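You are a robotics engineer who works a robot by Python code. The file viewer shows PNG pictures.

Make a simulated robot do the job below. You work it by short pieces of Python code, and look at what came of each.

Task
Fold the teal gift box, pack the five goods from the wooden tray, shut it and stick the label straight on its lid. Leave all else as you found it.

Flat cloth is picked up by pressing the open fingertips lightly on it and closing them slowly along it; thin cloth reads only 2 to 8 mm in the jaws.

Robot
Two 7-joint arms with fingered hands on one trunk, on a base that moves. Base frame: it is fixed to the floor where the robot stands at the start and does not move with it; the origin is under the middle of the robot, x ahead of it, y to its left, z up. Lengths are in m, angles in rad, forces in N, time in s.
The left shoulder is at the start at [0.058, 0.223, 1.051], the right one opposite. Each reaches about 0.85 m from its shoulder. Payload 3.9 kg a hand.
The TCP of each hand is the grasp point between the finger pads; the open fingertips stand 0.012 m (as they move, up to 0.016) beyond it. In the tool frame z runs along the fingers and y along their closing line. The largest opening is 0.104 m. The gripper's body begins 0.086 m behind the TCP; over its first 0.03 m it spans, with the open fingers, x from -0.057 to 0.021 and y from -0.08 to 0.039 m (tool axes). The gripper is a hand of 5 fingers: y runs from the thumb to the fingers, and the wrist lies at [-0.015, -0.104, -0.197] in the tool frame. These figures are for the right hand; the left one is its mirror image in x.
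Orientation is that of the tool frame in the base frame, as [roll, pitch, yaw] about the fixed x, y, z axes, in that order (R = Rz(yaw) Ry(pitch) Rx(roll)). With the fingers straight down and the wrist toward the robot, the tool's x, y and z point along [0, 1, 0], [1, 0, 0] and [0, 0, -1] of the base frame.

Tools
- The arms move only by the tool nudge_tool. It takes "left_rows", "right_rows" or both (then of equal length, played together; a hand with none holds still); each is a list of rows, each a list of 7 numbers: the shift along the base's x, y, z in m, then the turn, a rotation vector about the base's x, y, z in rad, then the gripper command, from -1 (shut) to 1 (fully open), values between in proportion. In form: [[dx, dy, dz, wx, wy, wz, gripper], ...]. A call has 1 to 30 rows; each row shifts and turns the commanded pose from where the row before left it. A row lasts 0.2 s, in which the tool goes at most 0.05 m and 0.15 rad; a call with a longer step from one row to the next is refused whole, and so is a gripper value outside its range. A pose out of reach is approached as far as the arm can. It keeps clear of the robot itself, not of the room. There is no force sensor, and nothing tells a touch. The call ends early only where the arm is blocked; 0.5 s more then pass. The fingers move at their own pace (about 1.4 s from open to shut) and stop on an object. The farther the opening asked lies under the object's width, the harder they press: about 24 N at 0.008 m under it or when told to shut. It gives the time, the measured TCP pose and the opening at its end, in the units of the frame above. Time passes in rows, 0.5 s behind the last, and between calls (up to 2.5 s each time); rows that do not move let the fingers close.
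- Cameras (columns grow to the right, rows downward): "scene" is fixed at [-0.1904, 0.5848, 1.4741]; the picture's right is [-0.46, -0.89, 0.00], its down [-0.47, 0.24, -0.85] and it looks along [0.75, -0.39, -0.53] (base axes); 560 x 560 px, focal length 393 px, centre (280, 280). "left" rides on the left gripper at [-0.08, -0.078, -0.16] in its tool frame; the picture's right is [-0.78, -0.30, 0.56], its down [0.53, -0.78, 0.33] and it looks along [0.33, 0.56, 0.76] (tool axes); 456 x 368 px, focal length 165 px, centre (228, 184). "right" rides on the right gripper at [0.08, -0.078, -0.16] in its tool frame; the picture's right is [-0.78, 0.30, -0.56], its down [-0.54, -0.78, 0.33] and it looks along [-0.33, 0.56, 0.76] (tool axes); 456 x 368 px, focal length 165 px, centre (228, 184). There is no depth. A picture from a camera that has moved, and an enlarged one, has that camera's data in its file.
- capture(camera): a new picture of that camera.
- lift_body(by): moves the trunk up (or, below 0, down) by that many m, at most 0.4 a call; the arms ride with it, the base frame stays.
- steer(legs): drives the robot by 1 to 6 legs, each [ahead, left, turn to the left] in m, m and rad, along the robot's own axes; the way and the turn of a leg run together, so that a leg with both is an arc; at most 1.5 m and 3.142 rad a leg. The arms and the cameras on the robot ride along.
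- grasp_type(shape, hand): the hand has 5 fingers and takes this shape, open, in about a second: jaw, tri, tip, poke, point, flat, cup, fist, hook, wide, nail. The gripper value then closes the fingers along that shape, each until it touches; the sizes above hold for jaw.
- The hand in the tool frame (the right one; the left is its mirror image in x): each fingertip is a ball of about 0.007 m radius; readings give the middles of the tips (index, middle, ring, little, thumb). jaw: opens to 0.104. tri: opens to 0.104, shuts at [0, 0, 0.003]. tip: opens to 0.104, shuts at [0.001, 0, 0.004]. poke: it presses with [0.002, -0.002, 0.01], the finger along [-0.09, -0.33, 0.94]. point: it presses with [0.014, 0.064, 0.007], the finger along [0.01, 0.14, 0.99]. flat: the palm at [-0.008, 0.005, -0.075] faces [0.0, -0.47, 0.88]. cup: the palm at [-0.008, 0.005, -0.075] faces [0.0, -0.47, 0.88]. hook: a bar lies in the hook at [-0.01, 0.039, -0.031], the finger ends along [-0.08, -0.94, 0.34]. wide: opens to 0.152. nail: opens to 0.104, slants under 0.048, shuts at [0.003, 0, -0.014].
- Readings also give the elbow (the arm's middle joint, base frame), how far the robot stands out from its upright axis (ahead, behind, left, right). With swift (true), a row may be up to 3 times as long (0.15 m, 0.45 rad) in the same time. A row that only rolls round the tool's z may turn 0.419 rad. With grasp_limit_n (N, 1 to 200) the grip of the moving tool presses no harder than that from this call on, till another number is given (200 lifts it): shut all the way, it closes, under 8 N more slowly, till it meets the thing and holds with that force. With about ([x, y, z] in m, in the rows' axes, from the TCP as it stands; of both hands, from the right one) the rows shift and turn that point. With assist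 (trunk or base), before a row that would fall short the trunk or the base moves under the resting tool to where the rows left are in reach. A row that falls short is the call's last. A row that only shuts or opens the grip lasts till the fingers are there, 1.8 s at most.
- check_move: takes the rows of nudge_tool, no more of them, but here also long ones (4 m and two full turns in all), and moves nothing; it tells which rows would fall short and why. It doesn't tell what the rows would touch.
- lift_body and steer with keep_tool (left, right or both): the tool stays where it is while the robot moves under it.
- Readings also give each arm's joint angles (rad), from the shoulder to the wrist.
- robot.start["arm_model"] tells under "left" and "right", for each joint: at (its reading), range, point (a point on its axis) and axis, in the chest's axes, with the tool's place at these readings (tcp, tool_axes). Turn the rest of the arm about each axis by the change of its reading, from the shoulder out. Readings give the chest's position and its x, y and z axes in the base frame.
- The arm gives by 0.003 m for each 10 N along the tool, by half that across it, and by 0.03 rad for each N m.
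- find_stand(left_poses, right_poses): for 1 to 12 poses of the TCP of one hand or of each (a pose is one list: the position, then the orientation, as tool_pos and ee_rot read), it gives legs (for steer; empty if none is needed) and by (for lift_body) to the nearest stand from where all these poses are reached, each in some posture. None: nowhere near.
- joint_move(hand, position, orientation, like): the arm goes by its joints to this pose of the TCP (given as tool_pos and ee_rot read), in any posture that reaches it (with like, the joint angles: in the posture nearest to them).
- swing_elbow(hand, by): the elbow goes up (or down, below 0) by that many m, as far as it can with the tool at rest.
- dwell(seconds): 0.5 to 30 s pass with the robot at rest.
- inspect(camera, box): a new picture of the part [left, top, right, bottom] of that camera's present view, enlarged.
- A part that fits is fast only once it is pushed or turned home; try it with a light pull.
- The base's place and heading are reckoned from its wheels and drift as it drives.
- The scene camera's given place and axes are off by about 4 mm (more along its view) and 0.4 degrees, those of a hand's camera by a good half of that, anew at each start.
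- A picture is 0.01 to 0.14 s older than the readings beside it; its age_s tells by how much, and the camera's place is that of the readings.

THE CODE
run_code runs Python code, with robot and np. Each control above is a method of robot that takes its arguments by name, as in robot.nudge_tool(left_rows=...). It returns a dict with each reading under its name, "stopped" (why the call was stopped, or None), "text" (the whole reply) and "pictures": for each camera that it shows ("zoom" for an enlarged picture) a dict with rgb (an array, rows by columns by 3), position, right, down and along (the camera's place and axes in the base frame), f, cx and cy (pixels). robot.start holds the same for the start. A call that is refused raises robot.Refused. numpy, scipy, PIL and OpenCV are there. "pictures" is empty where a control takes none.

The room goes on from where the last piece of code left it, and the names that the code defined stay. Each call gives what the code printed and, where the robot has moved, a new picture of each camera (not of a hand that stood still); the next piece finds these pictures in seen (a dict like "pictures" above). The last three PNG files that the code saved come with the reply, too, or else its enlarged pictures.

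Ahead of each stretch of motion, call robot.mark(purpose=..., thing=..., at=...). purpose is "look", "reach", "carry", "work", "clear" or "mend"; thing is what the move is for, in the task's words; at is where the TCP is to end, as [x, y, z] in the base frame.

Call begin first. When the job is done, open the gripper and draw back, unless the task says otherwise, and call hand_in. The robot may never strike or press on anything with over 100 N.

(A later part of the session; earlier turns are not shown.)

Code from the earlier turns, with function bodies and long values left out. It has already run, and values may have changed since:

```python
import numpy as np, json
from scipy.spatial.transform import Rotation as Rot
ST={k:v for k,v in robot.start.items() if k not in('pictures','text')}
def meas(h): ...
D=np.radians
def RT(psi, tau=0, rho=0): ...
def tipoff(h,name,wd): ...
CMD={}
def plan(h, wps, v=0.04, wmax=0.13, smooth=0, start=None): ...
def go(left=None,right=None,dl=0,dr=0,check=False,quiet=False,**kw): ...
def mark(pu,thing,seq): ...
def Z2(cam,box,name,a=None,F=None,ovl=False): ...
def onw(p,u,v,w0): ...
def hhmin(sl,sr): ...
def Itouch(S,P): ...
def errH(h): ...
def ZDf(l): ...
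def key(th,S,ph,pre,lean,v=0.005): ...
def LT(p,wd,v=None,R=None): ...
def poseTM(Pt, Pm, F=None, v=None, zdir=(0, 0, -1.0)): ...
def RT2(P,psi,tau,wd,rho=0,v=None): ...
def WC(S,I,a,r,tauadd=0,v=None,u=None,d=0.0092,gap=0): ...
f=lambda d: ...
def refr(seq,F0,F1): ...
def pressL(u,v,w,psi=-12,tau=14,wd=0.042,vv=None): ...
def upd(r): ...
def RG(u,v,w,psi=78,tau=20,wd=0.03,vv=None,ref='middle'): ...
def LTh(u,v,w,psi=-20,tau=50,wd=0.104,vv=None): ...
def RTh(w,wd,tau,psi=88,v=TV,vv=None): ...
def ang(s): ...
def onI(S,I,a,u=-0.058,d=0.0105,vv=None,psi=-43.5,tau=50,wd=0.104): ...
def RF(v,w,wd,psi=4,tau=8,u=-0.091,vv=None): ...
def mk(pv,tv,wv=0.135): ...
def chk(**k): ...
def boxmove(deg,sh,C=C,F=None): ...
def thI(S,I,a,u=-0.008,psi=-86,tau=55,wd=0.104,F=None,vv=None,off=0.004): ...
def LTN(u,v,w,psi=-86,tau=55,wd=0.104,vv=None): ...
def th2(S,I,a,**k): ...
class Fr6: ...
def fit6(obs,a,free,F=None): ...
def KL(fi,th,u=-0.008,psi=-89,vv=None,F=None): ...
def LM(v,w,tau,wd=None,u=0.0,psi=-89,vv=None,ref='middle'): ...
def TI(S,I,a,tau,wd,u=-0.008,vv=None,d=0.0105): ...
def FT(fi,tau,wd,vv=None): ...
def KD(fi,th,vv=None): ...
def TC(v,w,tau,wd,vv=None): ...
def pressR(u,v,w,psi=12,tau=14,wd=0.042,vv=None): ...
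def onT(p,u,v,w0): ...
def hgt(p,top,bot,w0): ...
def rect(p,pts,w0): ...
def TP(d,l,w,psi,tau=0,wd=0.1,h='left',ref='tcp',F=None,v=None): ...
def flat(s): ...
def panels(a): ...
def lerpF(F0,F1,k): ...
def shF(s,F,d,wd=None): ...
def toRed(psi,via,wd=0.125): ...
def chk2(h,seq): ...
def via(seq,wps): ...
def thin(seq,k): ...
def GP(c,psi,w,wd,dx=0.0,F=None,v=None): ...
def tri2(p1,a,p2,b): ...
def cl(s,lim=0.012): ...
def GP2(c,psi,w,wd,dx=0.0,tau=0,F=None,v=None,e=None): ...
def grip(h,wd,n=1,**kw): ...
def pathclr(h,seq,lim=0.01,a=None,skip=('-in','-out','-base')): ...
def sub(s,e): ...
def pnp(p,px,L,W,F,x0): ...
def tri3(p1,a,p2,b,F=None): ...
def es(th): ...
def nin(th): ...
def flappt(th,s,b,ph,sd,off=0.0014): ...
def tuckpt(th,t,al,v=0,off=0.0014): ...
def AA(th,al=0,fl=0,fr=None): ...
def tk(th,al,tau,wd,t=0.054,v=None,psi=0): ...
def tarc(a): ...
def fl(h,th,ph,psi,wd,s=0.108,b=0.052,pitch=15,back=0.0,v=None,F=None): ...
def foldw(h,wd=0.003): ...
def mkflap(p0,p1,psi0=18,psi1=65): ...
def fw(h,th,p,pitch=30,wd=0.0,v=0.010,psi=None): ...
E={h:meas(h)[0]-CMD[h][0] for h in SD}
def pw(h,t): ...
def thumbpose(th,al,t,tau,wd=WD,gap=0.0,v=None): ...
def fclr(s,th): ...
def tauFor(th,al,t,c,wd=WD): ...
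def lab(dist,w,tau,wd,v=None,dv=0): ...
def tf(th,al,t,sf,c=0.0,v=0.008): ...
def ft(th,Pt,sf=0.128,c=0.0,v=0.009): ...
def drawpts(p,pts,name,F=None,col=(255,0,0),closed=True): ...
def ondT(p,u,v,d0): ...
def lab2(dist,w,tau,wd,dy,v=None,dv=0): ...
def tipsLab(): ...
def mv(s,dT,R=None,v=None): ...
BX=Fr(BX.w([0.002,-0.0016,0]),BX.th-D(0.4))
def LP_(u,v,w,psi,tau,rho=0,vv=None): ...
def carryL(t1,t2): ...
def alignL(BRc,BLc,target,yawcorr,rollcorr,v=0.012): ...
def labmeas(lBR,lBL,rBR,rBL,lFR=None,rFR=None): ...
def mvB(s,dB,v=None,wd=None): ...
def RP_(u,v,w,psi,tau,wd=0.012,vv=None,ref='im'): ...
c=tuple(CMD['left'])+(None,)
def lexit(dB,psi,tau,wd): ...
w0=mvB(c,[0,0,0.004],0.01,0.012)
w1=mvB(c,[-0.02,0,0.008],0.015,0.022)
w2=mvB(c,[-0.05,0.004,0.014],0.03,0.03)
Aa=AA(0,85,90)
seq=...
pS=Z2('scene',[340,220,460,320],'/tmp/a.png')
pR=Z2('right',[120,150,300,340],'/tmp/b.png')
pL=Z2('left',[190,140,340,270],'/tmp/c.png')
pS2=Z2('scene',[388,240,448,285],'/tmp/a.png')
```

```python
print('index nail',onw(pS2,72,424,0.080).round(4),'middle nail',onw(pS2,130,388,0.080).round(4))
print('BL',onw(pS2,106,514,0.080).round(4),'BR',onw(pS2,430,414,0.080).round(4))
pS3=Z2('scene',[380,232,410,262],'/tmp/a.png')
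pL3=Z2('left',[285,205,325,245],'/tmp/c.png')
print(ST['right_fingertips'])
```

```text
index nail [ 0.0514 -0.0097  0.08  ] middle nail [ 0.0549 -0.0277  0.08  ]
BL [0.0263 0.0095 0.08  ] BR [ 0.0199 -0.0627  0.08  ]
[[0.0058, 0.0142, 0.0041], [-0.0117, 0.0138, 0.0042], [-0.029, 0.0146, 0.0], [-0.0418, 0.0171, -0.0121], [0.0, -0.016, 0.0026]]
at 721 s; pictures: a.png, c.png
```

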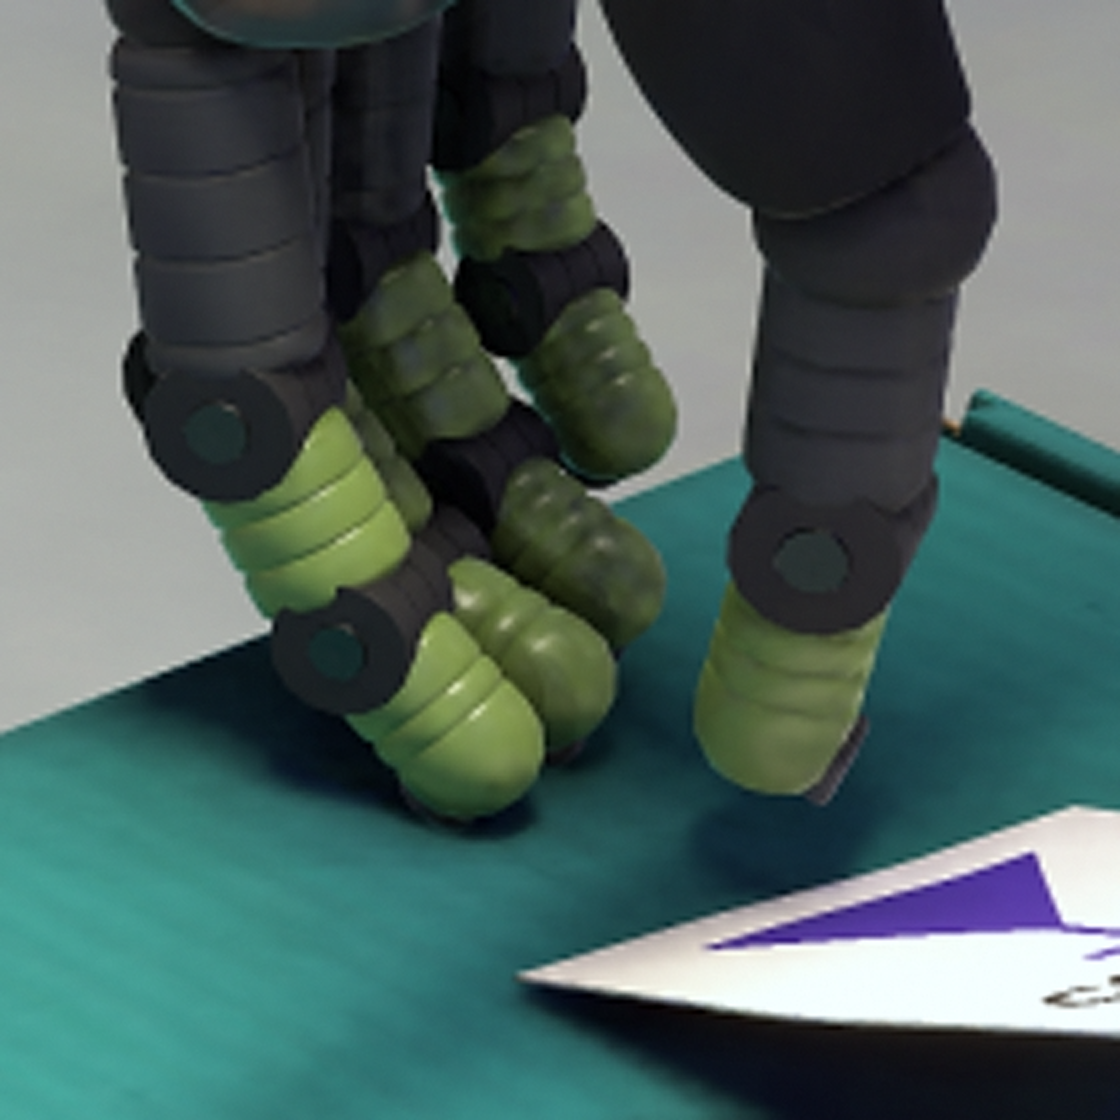

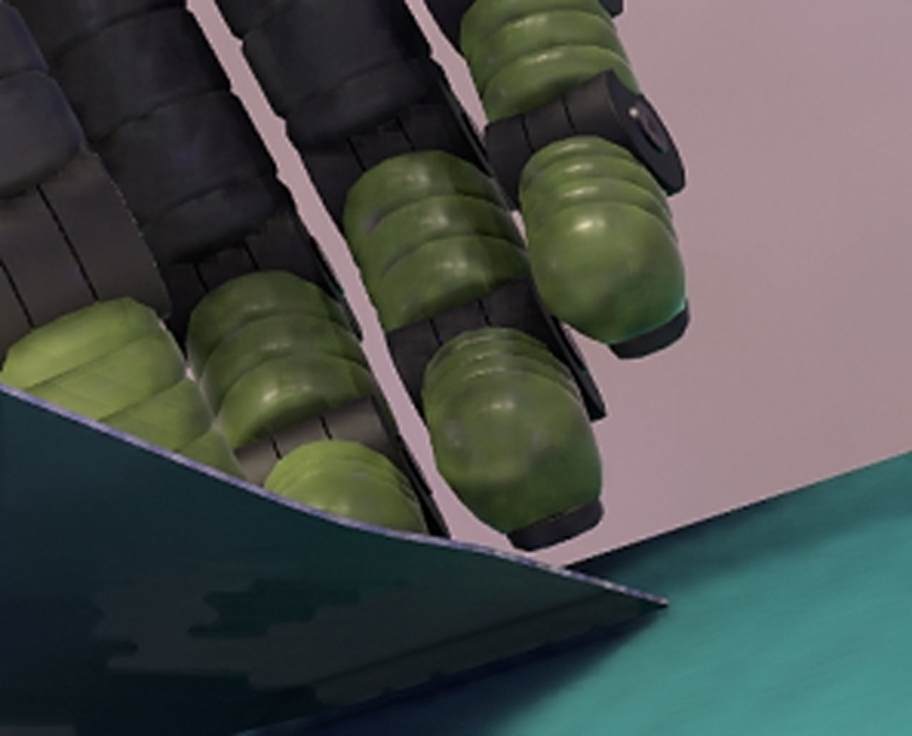

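```python
c=tuple(CMD['left'])+(None,)
th0=BX.b(c[0]+c[1]@tipoff('left','thumb',c[2]));print('cmd thumb',th0.round(4))
def LT(dB,dpsi=0,dtau=0,wd=None,v=None,base=None):
    b=base or c;wd=b[2] if wd is None else wd
    piv=b[0]+b[1]@tipoff('left','thumb',b[2])
    R=Rot.from_euler('z',D(dpsi)).as_matrix()@b[1]@Rot.from_euler('x',-D(dtau)).as_matrix()
    return (piv+BX.R@np.array(dB,float)-R@tipoff('left','thumb',wd),R,wd,v)
for dz,dt in ((0,0),(-0.006,0),(-0.008,-8),(-0.012,-15),(-0.016,-20)):
    s=LT([0.044,-0.002,dz],5,dt)
    o=[hhmin(s,RP_(u,-0.021,0.0875,18,-18,0.014))[0] for u in (0.045,0.03,0.015)]
    print(dz,dt,chk(left=plan('left',[s]))[:40],pathclr('left',[s],0.02,Aa),o)
```

```text
cmd thumb [-0.0797 -0.0174  0.1152]
0 0 every row is in reach {'thumb-lid': 19} [np.float64(0.028), np.float64(0.013), np.float64(-0.001)]
-0.006 0 every row is in reach {'thumb-F': 18, 'thumb-lid': 13, 'thumb-T': 16} [np.float64(0.028), np.float64(0.013), np.float64(-0.001)]
-0.008 -8 every row is in reach {'thumb-lid': 14, 'thumb-T': 19} [np.float64(0.022), np.float64(0.008), np.float64(-0.005)]
-0.012 -15 every row is in reach {'thumb-lid': 13, 'thumb-T': 19} [np.float64(0.018), np.float64(0.004), np.float64(-0.006)]
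-0.016 -20 every row is in reach {'thumb-lid': 10, 'thumb-T': 17} [np.float64(0.015), np.float64(0.002), np.float64(-0.006)]
at 721 s; pictures: scene
```

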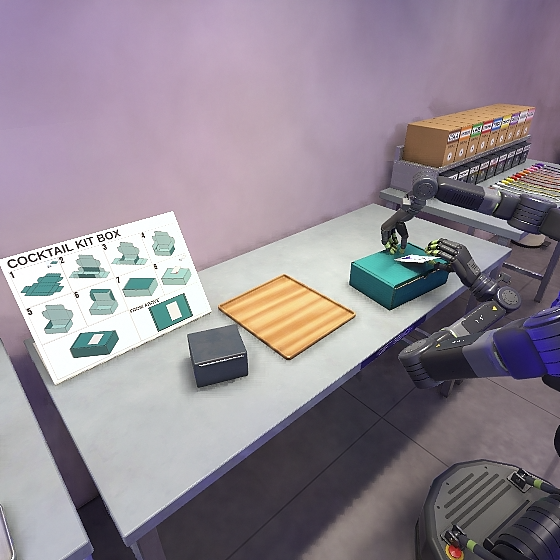

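```python
sr=plan('right',[sub(RP_(0.050,-0.021,0.125,18,-18,0.014,0.02),E['right'])])
sl=plan('left',[LT([0.002,0,0.010],1.5,0,v=0.007),LT([0.014,-0.001,0.020],5,0,v=0.008)]);sl.append(sl[-1])
print(len(sr),len(sl),chk(left=sl,right=sr))
mark('mend','label',sl)
go(left=sl,right=sr)
pS=Z2('scene',[370,225,460,295],'/tmp/a.png')
pR=Z2('right',[110,150,290,340],'/tmp/b.png')
pL=Z2('left',[190,140,340,270],'/tmp/c.png')
```

```text
2 5 every row is in reach
left tcp [-0.0632 -0.0205  0.1561] err mm [ 1.4 -4.6 -1.6] rot deg [0.1 0.3 0.1] w 0.0337 elbow [-0.28   0.217  0.021] q [0.967, 0.002, -1.351, 1.756, -1.304, -1.768, 1.241]
    idx [-0.0549 -0.0226  0.1775] mid [-0.0598 -0.0059  0.1767] thumb [-0.0646 -0.0232  0.1301]
right tcp [ 0.0369 -0.0228  0.1329] err mm [-0.5 -2.5  0.5] rot deg [-0.2 -0.   0.2] w 0.0127 elbow [-0.213 -0.246  0.278] q [1.817, 0.161, -1.318, 1.019, 1.335, -1.543, 0.475]
    idx [ 0.0467 -0.0135  0.1246] mid [ 0.0518 -0.0302  0.1247] thumb [ 0.0217 -0.0278  0.1354]
t 722.5 chest [0.0151, -0.2906, 1.0548]
at 722 s; pictures: scene, right, left, a.png, b.png, c.png
```

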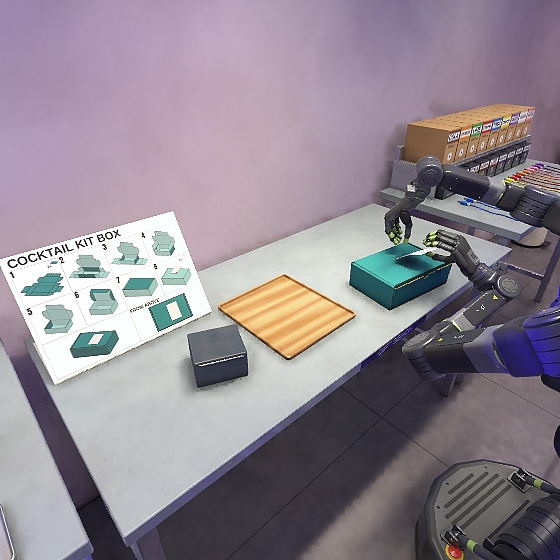

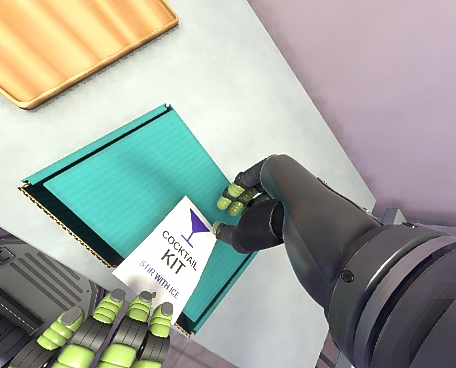

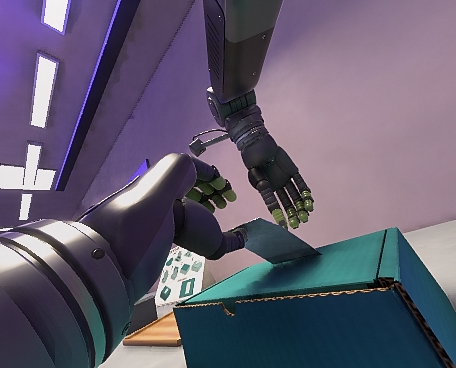

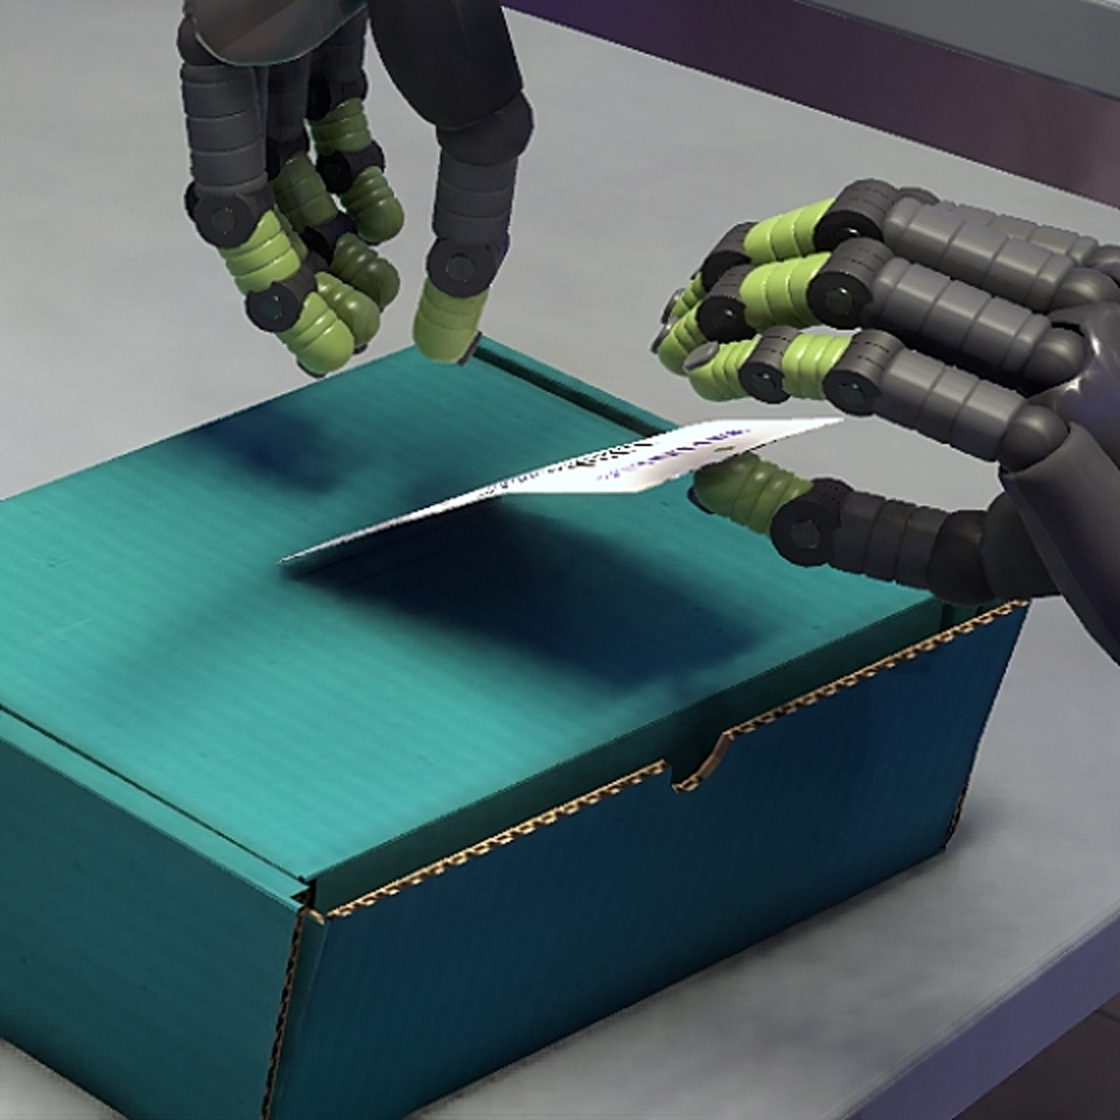

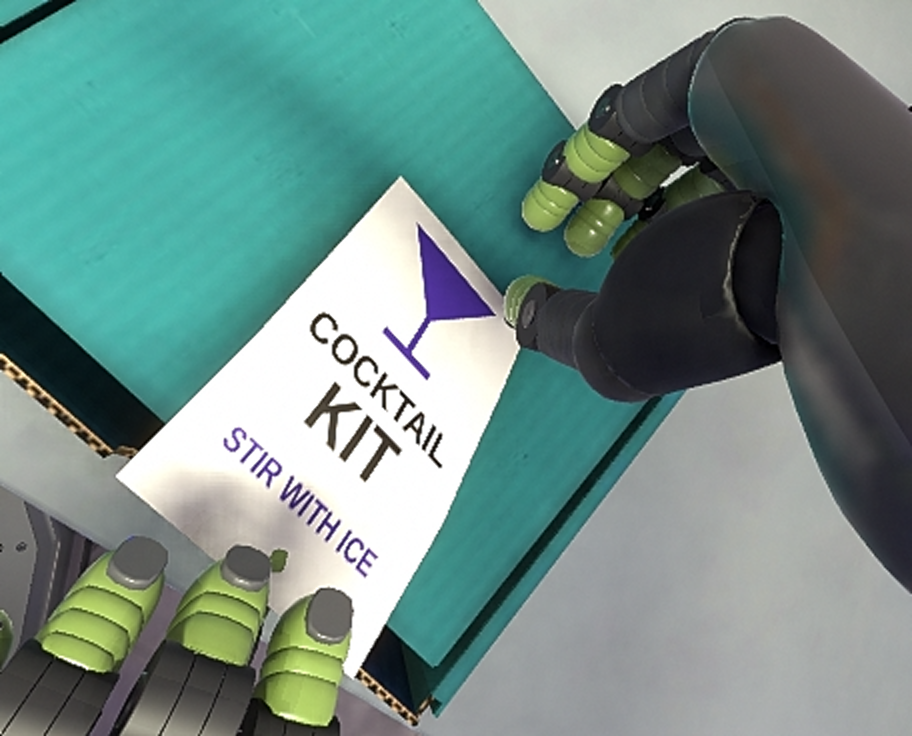

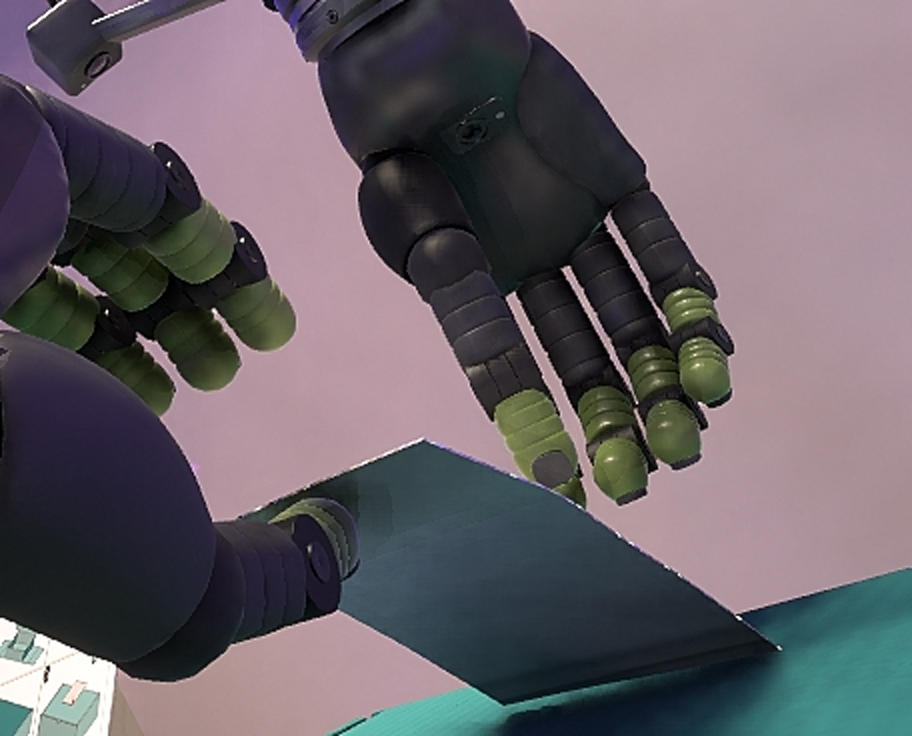

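```python
BL=tri3(pR,(401,176),pL,(504,704));BL2=tri3(pR,(401,176),pS,(277,565));FL=tri3(pR,(116,477),pS,(637,492));FR=tri3(pS,(845,420),pL,(423,439))
print('BL',BL,BL2,'FL',FL,'FR',FR)
print('BR L',onw(pL,781,650,0.080).round(4),'R edge',onw(pR,503,305,0.081).round(4),onw(pR,401,176,0.081).round(4))
d=BL[0]-FL[0];print('left edge yaw',np.degrees(np.arctan2(d[1],d[0])).round(2));d=FL[0]-FR[0];print('front yaw',np.degrees(np.arctan2(-d[0],d[1])).round(2),np.linalg.norm(d).round(4))
a=onw(pR,401,176,0.081);b=onw(pR,503,305,0.081);print('far yaw',np.degrees(np.arctan2((b-a)[0],-(b-a)[1])).round(2))
```

```text
BL (array([0.0282, 0.0187, 0.0802]), np.float64(0.3)) (array([0.028 , 0.0189, 0.0816]), np.float64(3.1)) FL (array([-0.068 ,  0.0174,  0.1426]), np.float64(2.2)) FR (array([-0.0688, -0.06  ,  0.1396]), np.float64(1.4))
BR L [ 0.0143 -0.0636  0.08  ] R edge [ 0.0254 -0.0429  0.081 ] [0.0281 0.0188 0.081 ]
left edge yaw 0.77
front yaw -0.59 0.0775
far yaw -2.45
at 722 s; pictures: none, as the robot has not moved
```

```python
c=tuple(CMD['left'])+(None,)
sl=plan('left',[LT([0.020,0,-0.002],0,0,v=0.014),LT([0.029,0,-0.014],0,0,v=0.012),LT([0.031,0,-0.026],0,0,v=0.008)],smooth=1);sl.append(sl[-1])
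E['right']=meas('right')[0]-CMD['right'][0]
sr=plan('right',[sub(RP_(0.046,-0.021,0.108,18,-18,0.014,0.007),E['right'])])
print(len(sr),len(sl),chk(left=sl,right=sr),pathclr('left',sl,0.02,Aa),hhmin(sl[-1],sr[-1]))
mark('mend','label',sl)
go(left=sl,right=sr,dr=len(sl)-len(sr))
pS=Z2('scene',[370,225,460,295],'/tmp/a.png')
pR=Z2('right',[130,150,290,320],'/tmp/b.png')
pL=Z2('left',[210,160,340,270],'/tmp/c.png')
```

```text
3 6 every row is in reach {'thumb-lid': 13, 'thumb-F': 18, 'thumb-T': 16} (np.float64(0.027), np.str_('index'), np.str_('thumb'))
left tcp [-0.0317 -0.0227  0.1308] err mm [ 1.9 -6.9 -0.9] rot deg [ 0.1  0.2 -0.2] w 0.0335 elbow [-0.279  0.22   0.02 ] q [0.955, 0.007, -1.33, 1.63, -1.29, -1.712, 1.365]
    idx [-0.0235 -0.0249  0.1522] mid [-0.0283 -0.0082  0.1514] thumb [-0.0331 -0.0255  0.1048]
right tcp [ 0.0377 -0.0226  0.117 ] err mm [ 3.5 -2.7  1.4] rot deg [-0.2 -0.   0.2] w 0.0127 elbow [-0.214 -0.248  0.269] q [1.785, 0.171, -1.325, 1.049, 1.318, -1.522, 0.492]
    idx [ 0.0475 -0.0133  0.1087] mid [ 0.0526 -0.0301  0.1088] thumb [ 0.0225 -0.0276  0.1195]
t 724.2 chest [0.0152, -0.2905, 1.0548]
at 724 s; pictures: scene, right, left, a.png, b.png, c.png
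```

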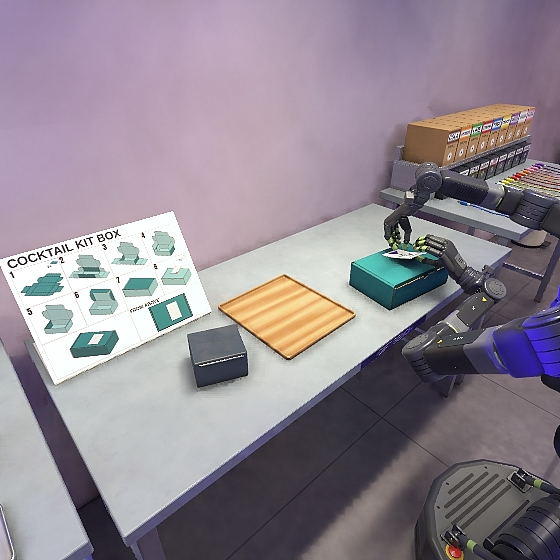

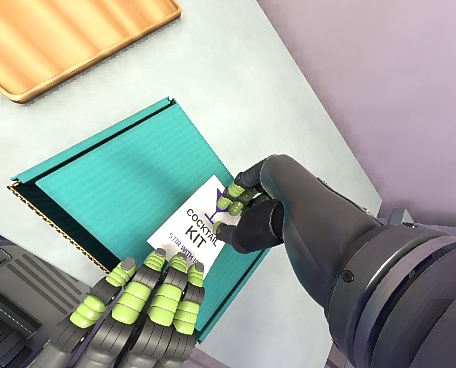

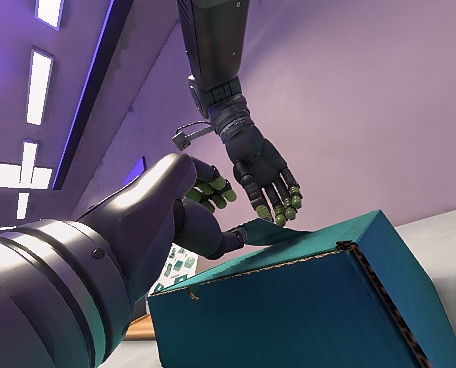

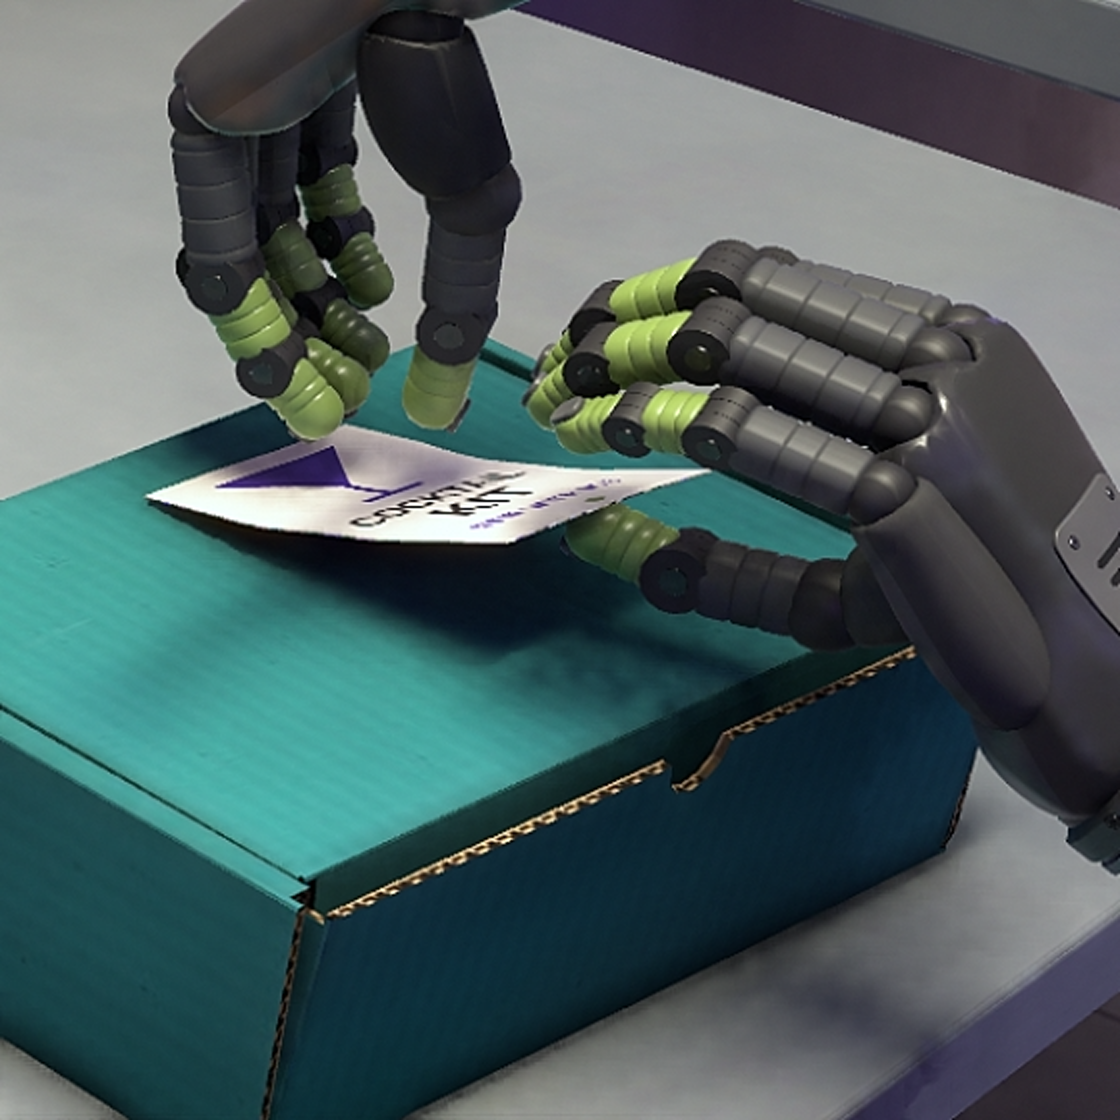

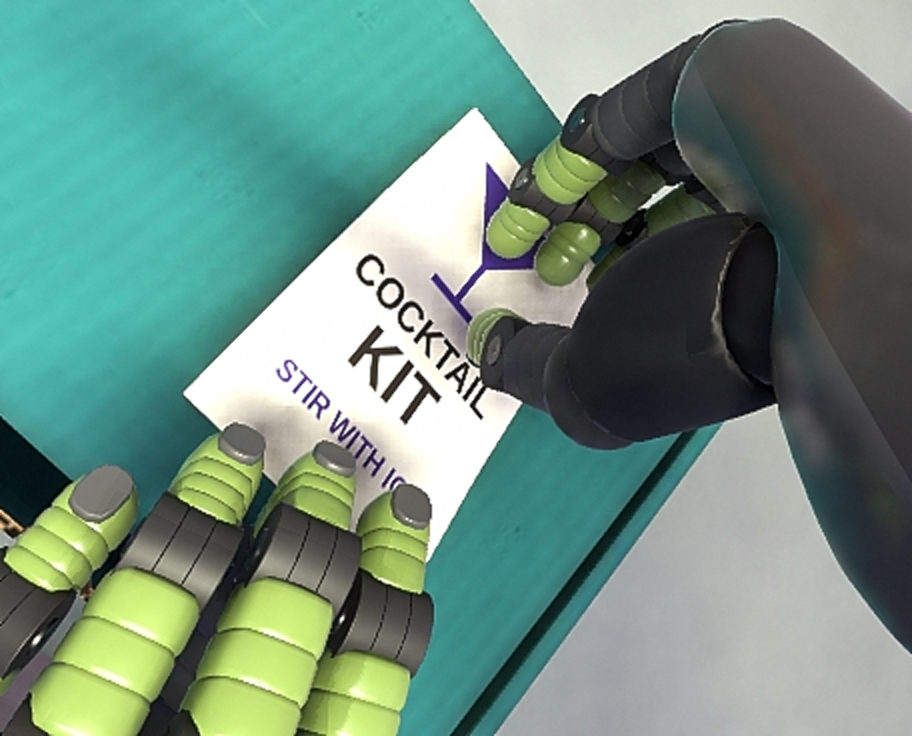

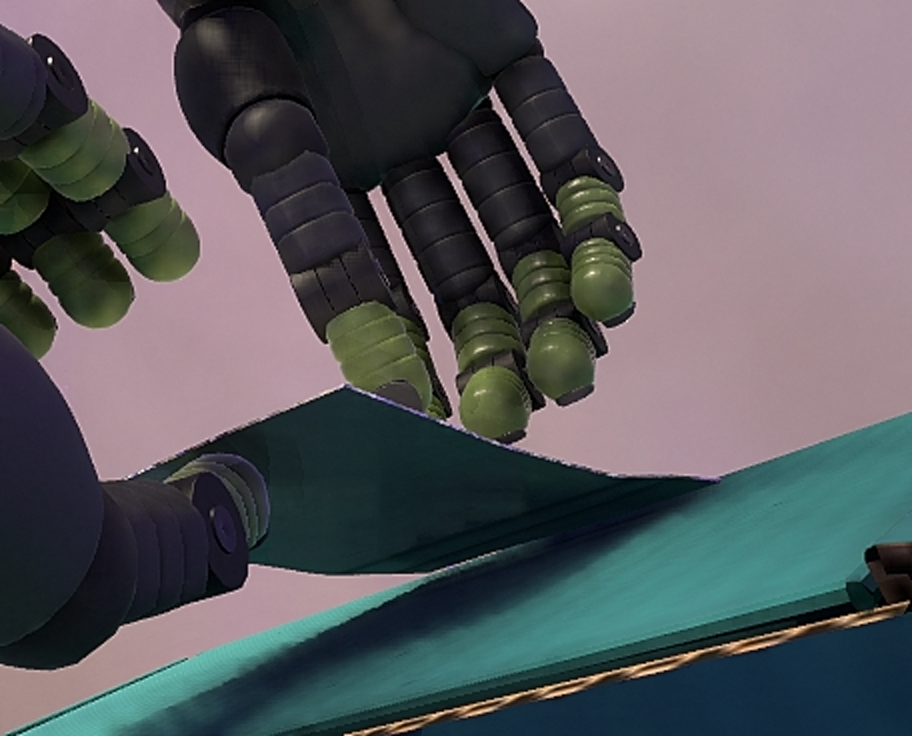

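```python
BL=tri3(pR,(477,108),pS,(145,497));FL=tri3(pR,(183,394),pS,(513,544));BR=tri3(pS,(343,423),pL,(720,480))
print('BL',BL,'BR',BR,'FL',FL)
d=BL[0]-FL[0];print('left edge yaw',np.degrees(np.arctan2(d[1],d[0])).round(2));d=BL[0]-BR[0];print('far yaw',np.degrees(np.arctan2(-d[0],d[1])).round(2),np.linalg.norm(d).round(4))
a=onw(pR,477,108,0.080);b=onw(pR,521,164,0.080);b2=onw(pR,594,255,0.080);print(a.round(4),b.round(4),b2.round(4),onw(pR,472,2,0.080).round(4),onw(pR,560,119,0.080).round(4))
```

```text
BL (array([0.0716, 0.0175, 0.081 ]), np.float64(1.9)) BR (array([ 0.0718, -0.0587,  0.0792]), np.float64(0.3)) FL (array([-0.0373,  0.0175,  0.1156]), np.float64(3.0))
left edge yaw 0.0
far yaw 0.15 0.0762
[0.072  0.0174 0.08  ] [ 0.0721 -0.0061  0.08  ] [ 0.0728 -0.0472  0.08  ] [0.0933 0.0446 0.08  ] [ 0.0934 -0.004   0.08  ]
at 724 s; pictures: none, as the robot has not moved
```

```python
c=tuple(CMD['left'])+(None,)
sl=plan('left',[LT([-0.004,0,0],0,0,v=0.004)])
E['right']=meas('right')[0]-CMD['right'][0]
sr=plan('right',[sub(RP_(0.046,-0.021,0.093,18,-18,0.014,0.008),E['right']),sub(RP_(0.046,-0.021,0.0835,18,-18,0.014,0.004),E['right'])]);sr+=[sr[-1]]*2
print(len(sr),len(sl),chk(left=sl,right=sr),hhmin(sl[-1],sr[-1]))
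mark('work','label',sr)
go(left=sl,right=sr)
print('err',(BX.R.T@(meas('right')[0]-CMD['right'][0]-E['right'])*1000).round(1))
pS=Z2('scene',[370,225,460,295],'/tmp/a.png')
pR=Z2('right',[130,150,290,320],'/tmp/b.png')
pL=Z2('left',[230,195,330,265],'/tmp/c.png')
```

```text
7 1 every row is in reach (np.float64(0.028), np.str_('index'), np.str_('thumb'))
left tcp [-0.0367 -0.022   0.1314] err mm [ 0.8 -6.1 -0.3] rot deg [ 0.1  0.3 -0. ] w 0.0336 elbow [-0.278  0.222  0.022] q [0.956, 0.01, -1.346, 1.637, -1.286, -1.728, 1.367]
    idx [-0.0285 -0.0241  0.1528] mid [-0.0333 -0.0074  0.152 ] thumb [-0.0382 -0.0247  0.1054]
right tcp [ 0.0319 -0.0222  0.0939] err mm [ 1.7 -2.5  3.7] rot deg [-0.  -0.3  0.2] w 0.0125 elbow [-0.214 -0.257  0.255] q [1.738, 0.192, -1.333, 1.101, 1.29, -1.489, 0.52]
    idx [ 0.0395 -0.0137  0.0871] mid [ 0.0469 -0.0296  0.0857] thumb [ 0.0167 -0.0272  0.0963]
t 726.3 chest [0.0165, -0.291, 1.0573]
err [-1.8  0.2  2.3]
at 726 s; pictures: scene, right, left, a.png, b.png, c.png
```

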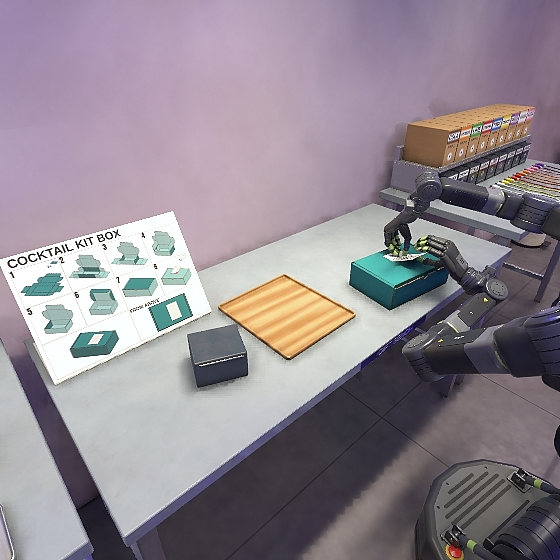

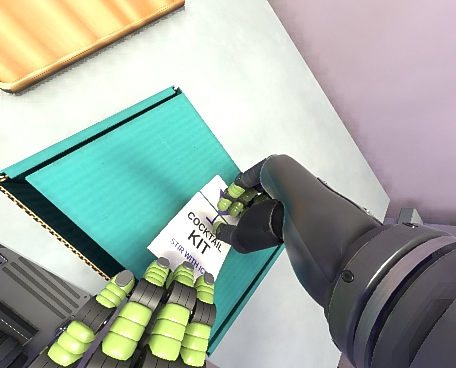

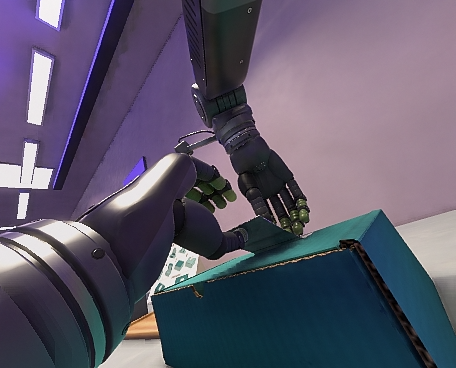

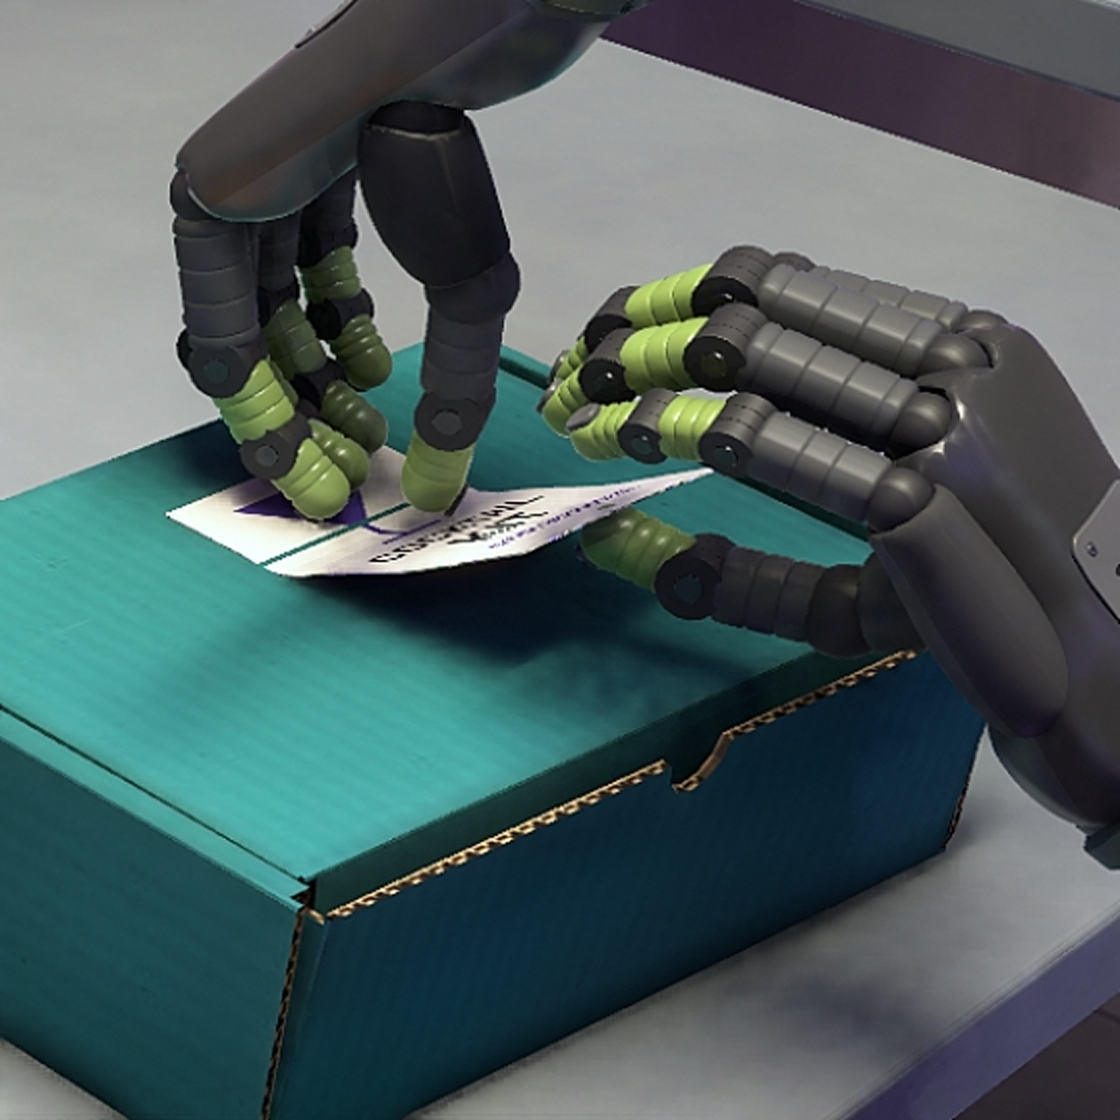

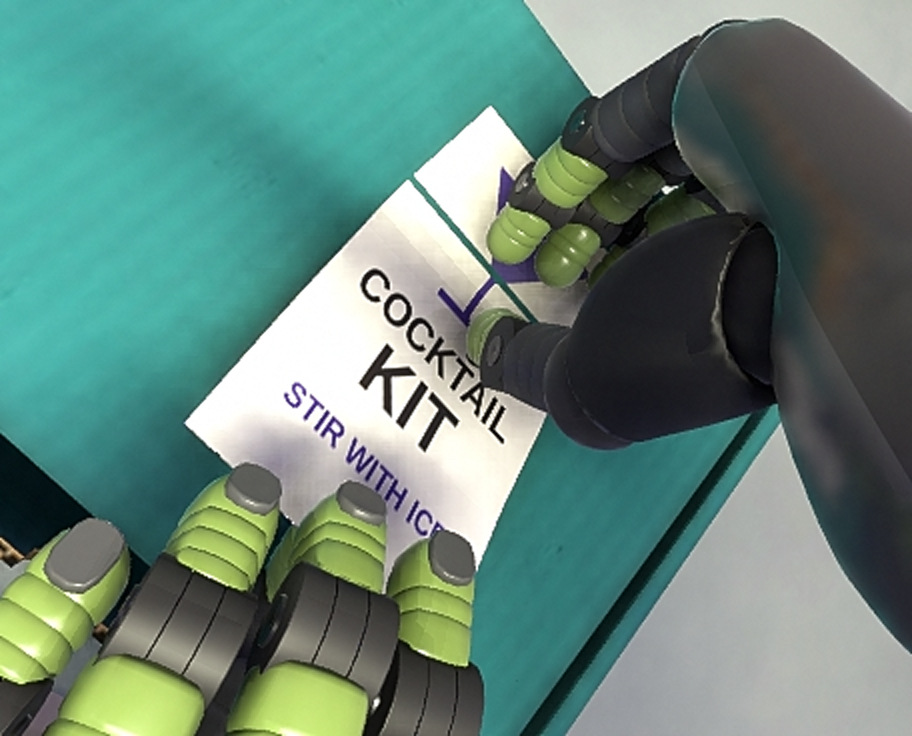

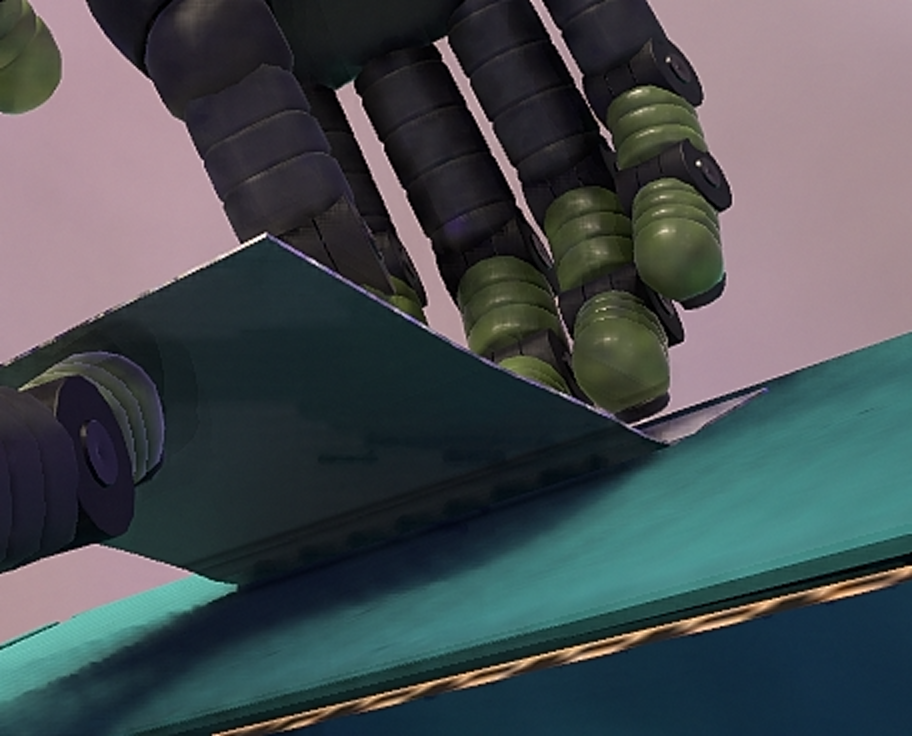

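```python
BL=tri3(pR,(491,106),pS,(166,515));K=tri3(pR,(413,178),pS,(261,565));FL=tri3(pR,(186,424),pS,(520,557));BR=tri3(pS,(387,447),pL,(767,389))
print('BL',BL,'K',K,'BR',BR,'FL',FL)
pS3=Z2('scene',[380,243,420,275],'/tmp/a.png')
pR3=Z2('right',[185,168,245,228],'/tmp/b.png')
pL3=Z2('left',[285,222,320,250],'/tmp/c.png')
```

```text
BL (array([0.0637, 0.0185, 0.0799]), np.float64(2.2)) K (array([0.0324, 0.0175, 0.079 ]), np.float64(2.0)) BR (array([ 0.0579, -0.0601,  0.0777]), np.float64(1.8)) FL (array([-0.0417,  0.0163,  0.1139]), np.float64(0.8))
at 726 s; pictures: a.png, b.png, c.png
```

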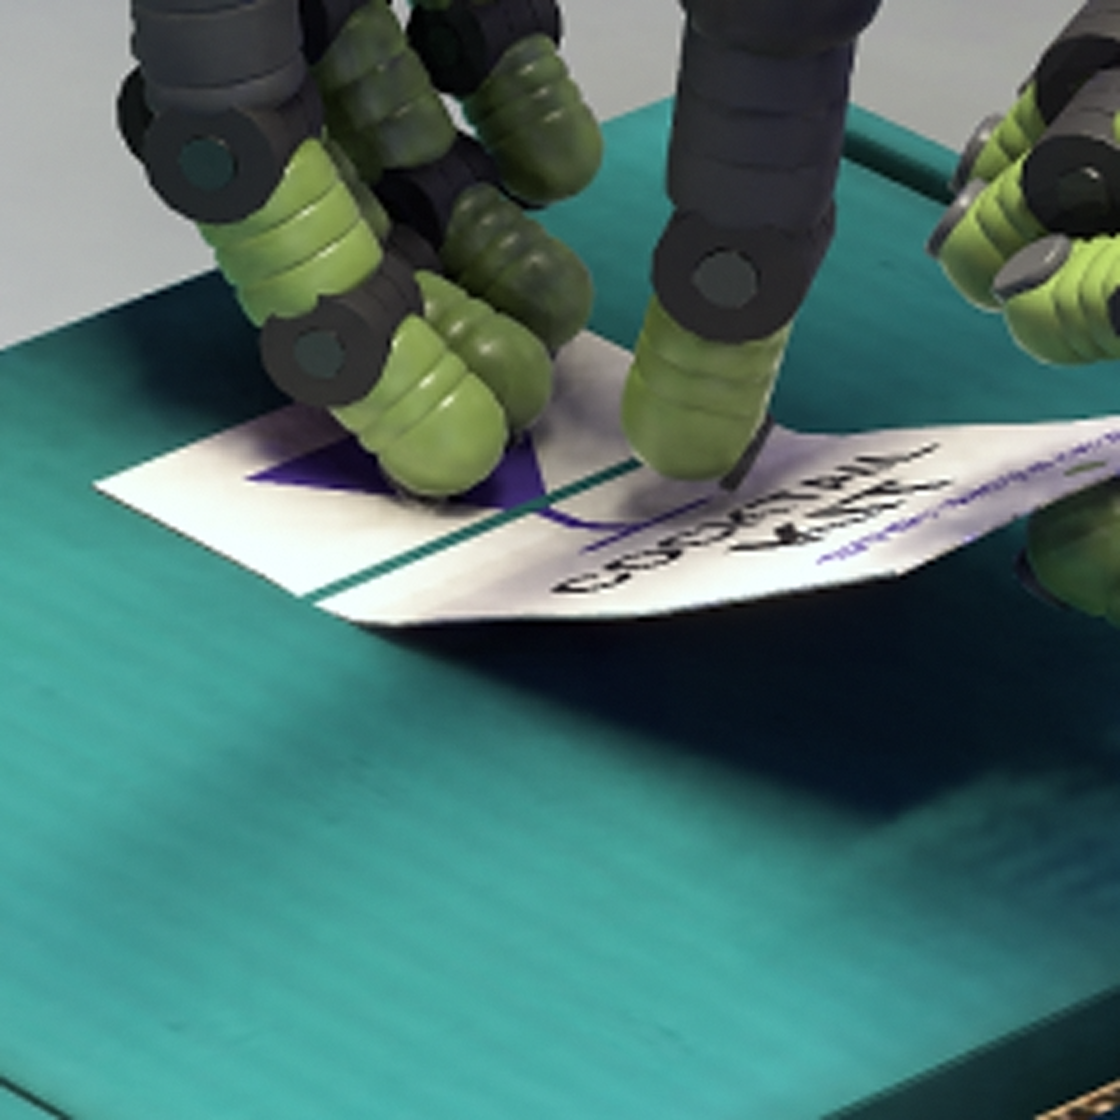

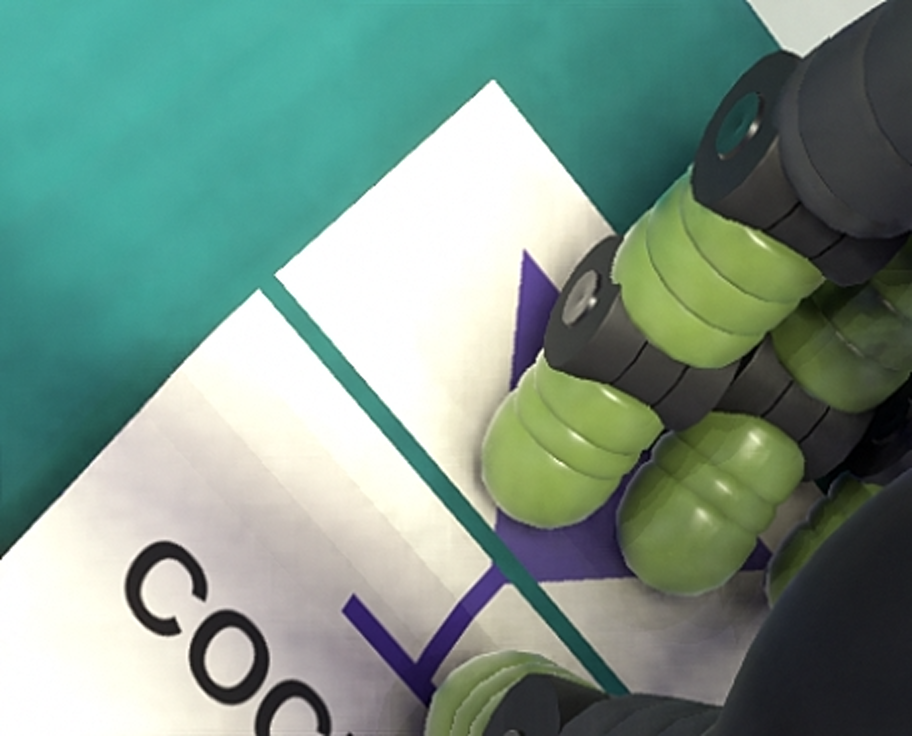

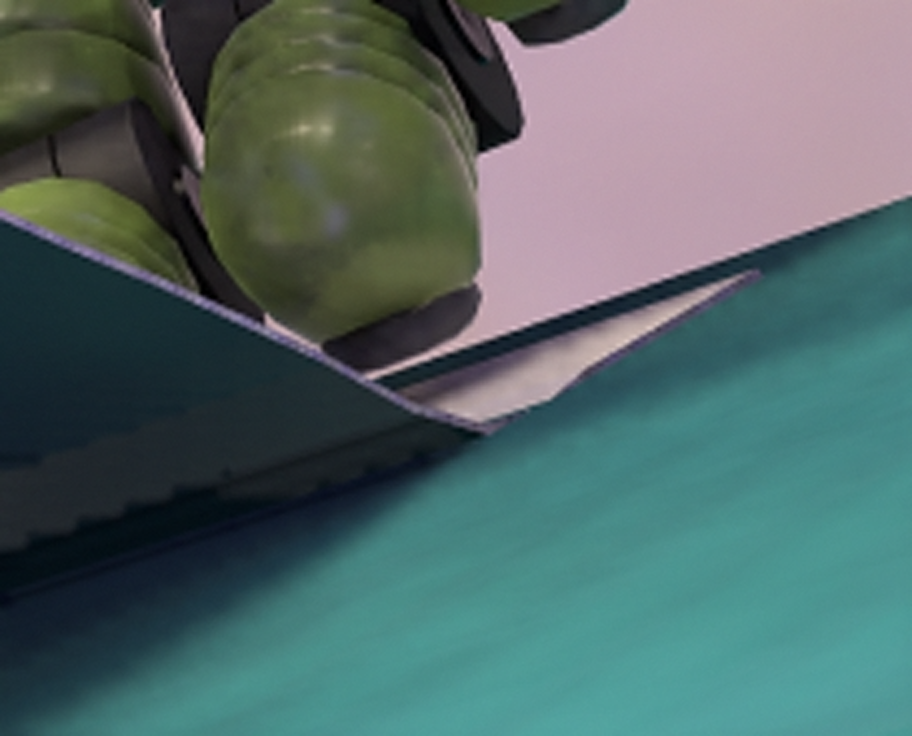

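```python
c=tuple(CMD['left'])+(None,)
sl=plan('left',[LT([-0.012,0,-0.002],0,0,v=0.003)])
print(len(sl),chk(left=sl),pathclr('left',sl,0.02,Aa))
mark('clear','label',sl)
go(left=sl)
pS=Z2('scene',[370,225,460,295],'/tmp/a.png')
pR=Z2('right',[130,150,290,320],'/tmp/b.png')
pL=Z2('left',[230,195,330,265],'/tmp/c.png')
```

```text
5 every row is in reach {'thumb-F': 14, 'thumb-lid': 11, 'thumb-T': 13}
left tcp [-0.0461 -0.0216  0.128 ] err mm [ 3.5 -5.8 -1.7] rot deg [ 0.2  0.1 -0. ] w 0.0339 elbow [-0.284  0.223  0.017] q [0.941, 0.012, -1.358, 1.656, -1.306, -1.742, 1.354]
    idx [-0.0379 -0.0238  0.1494] mid [-0.0427 -0.0071  0.1486] thumb [-0.0477 -0.0246  0.1012]
right tcp [ 0.0306 -0.0211  0.0939] err mm [ 0.3 -1.4  3.7] rot deg [ 0.1 -0.1  0.3] w 0.0134 elbow [-0.214 -0.257  0.256] q [1.738, 0.194, -1.333, 1.103, 1.292, -1.492, 0.52]
    idx [ 0.0381 -0.0126  0.0871] mid [ 0.0455 -0.0284  0.0857] thumb [ 0.0154 -0.0261  0.0963]
t 727.9 chest [0.0167, -0.2909, 1.0573]
at 728 s; pictures: scene, left, a.png, b.png, c.png
```

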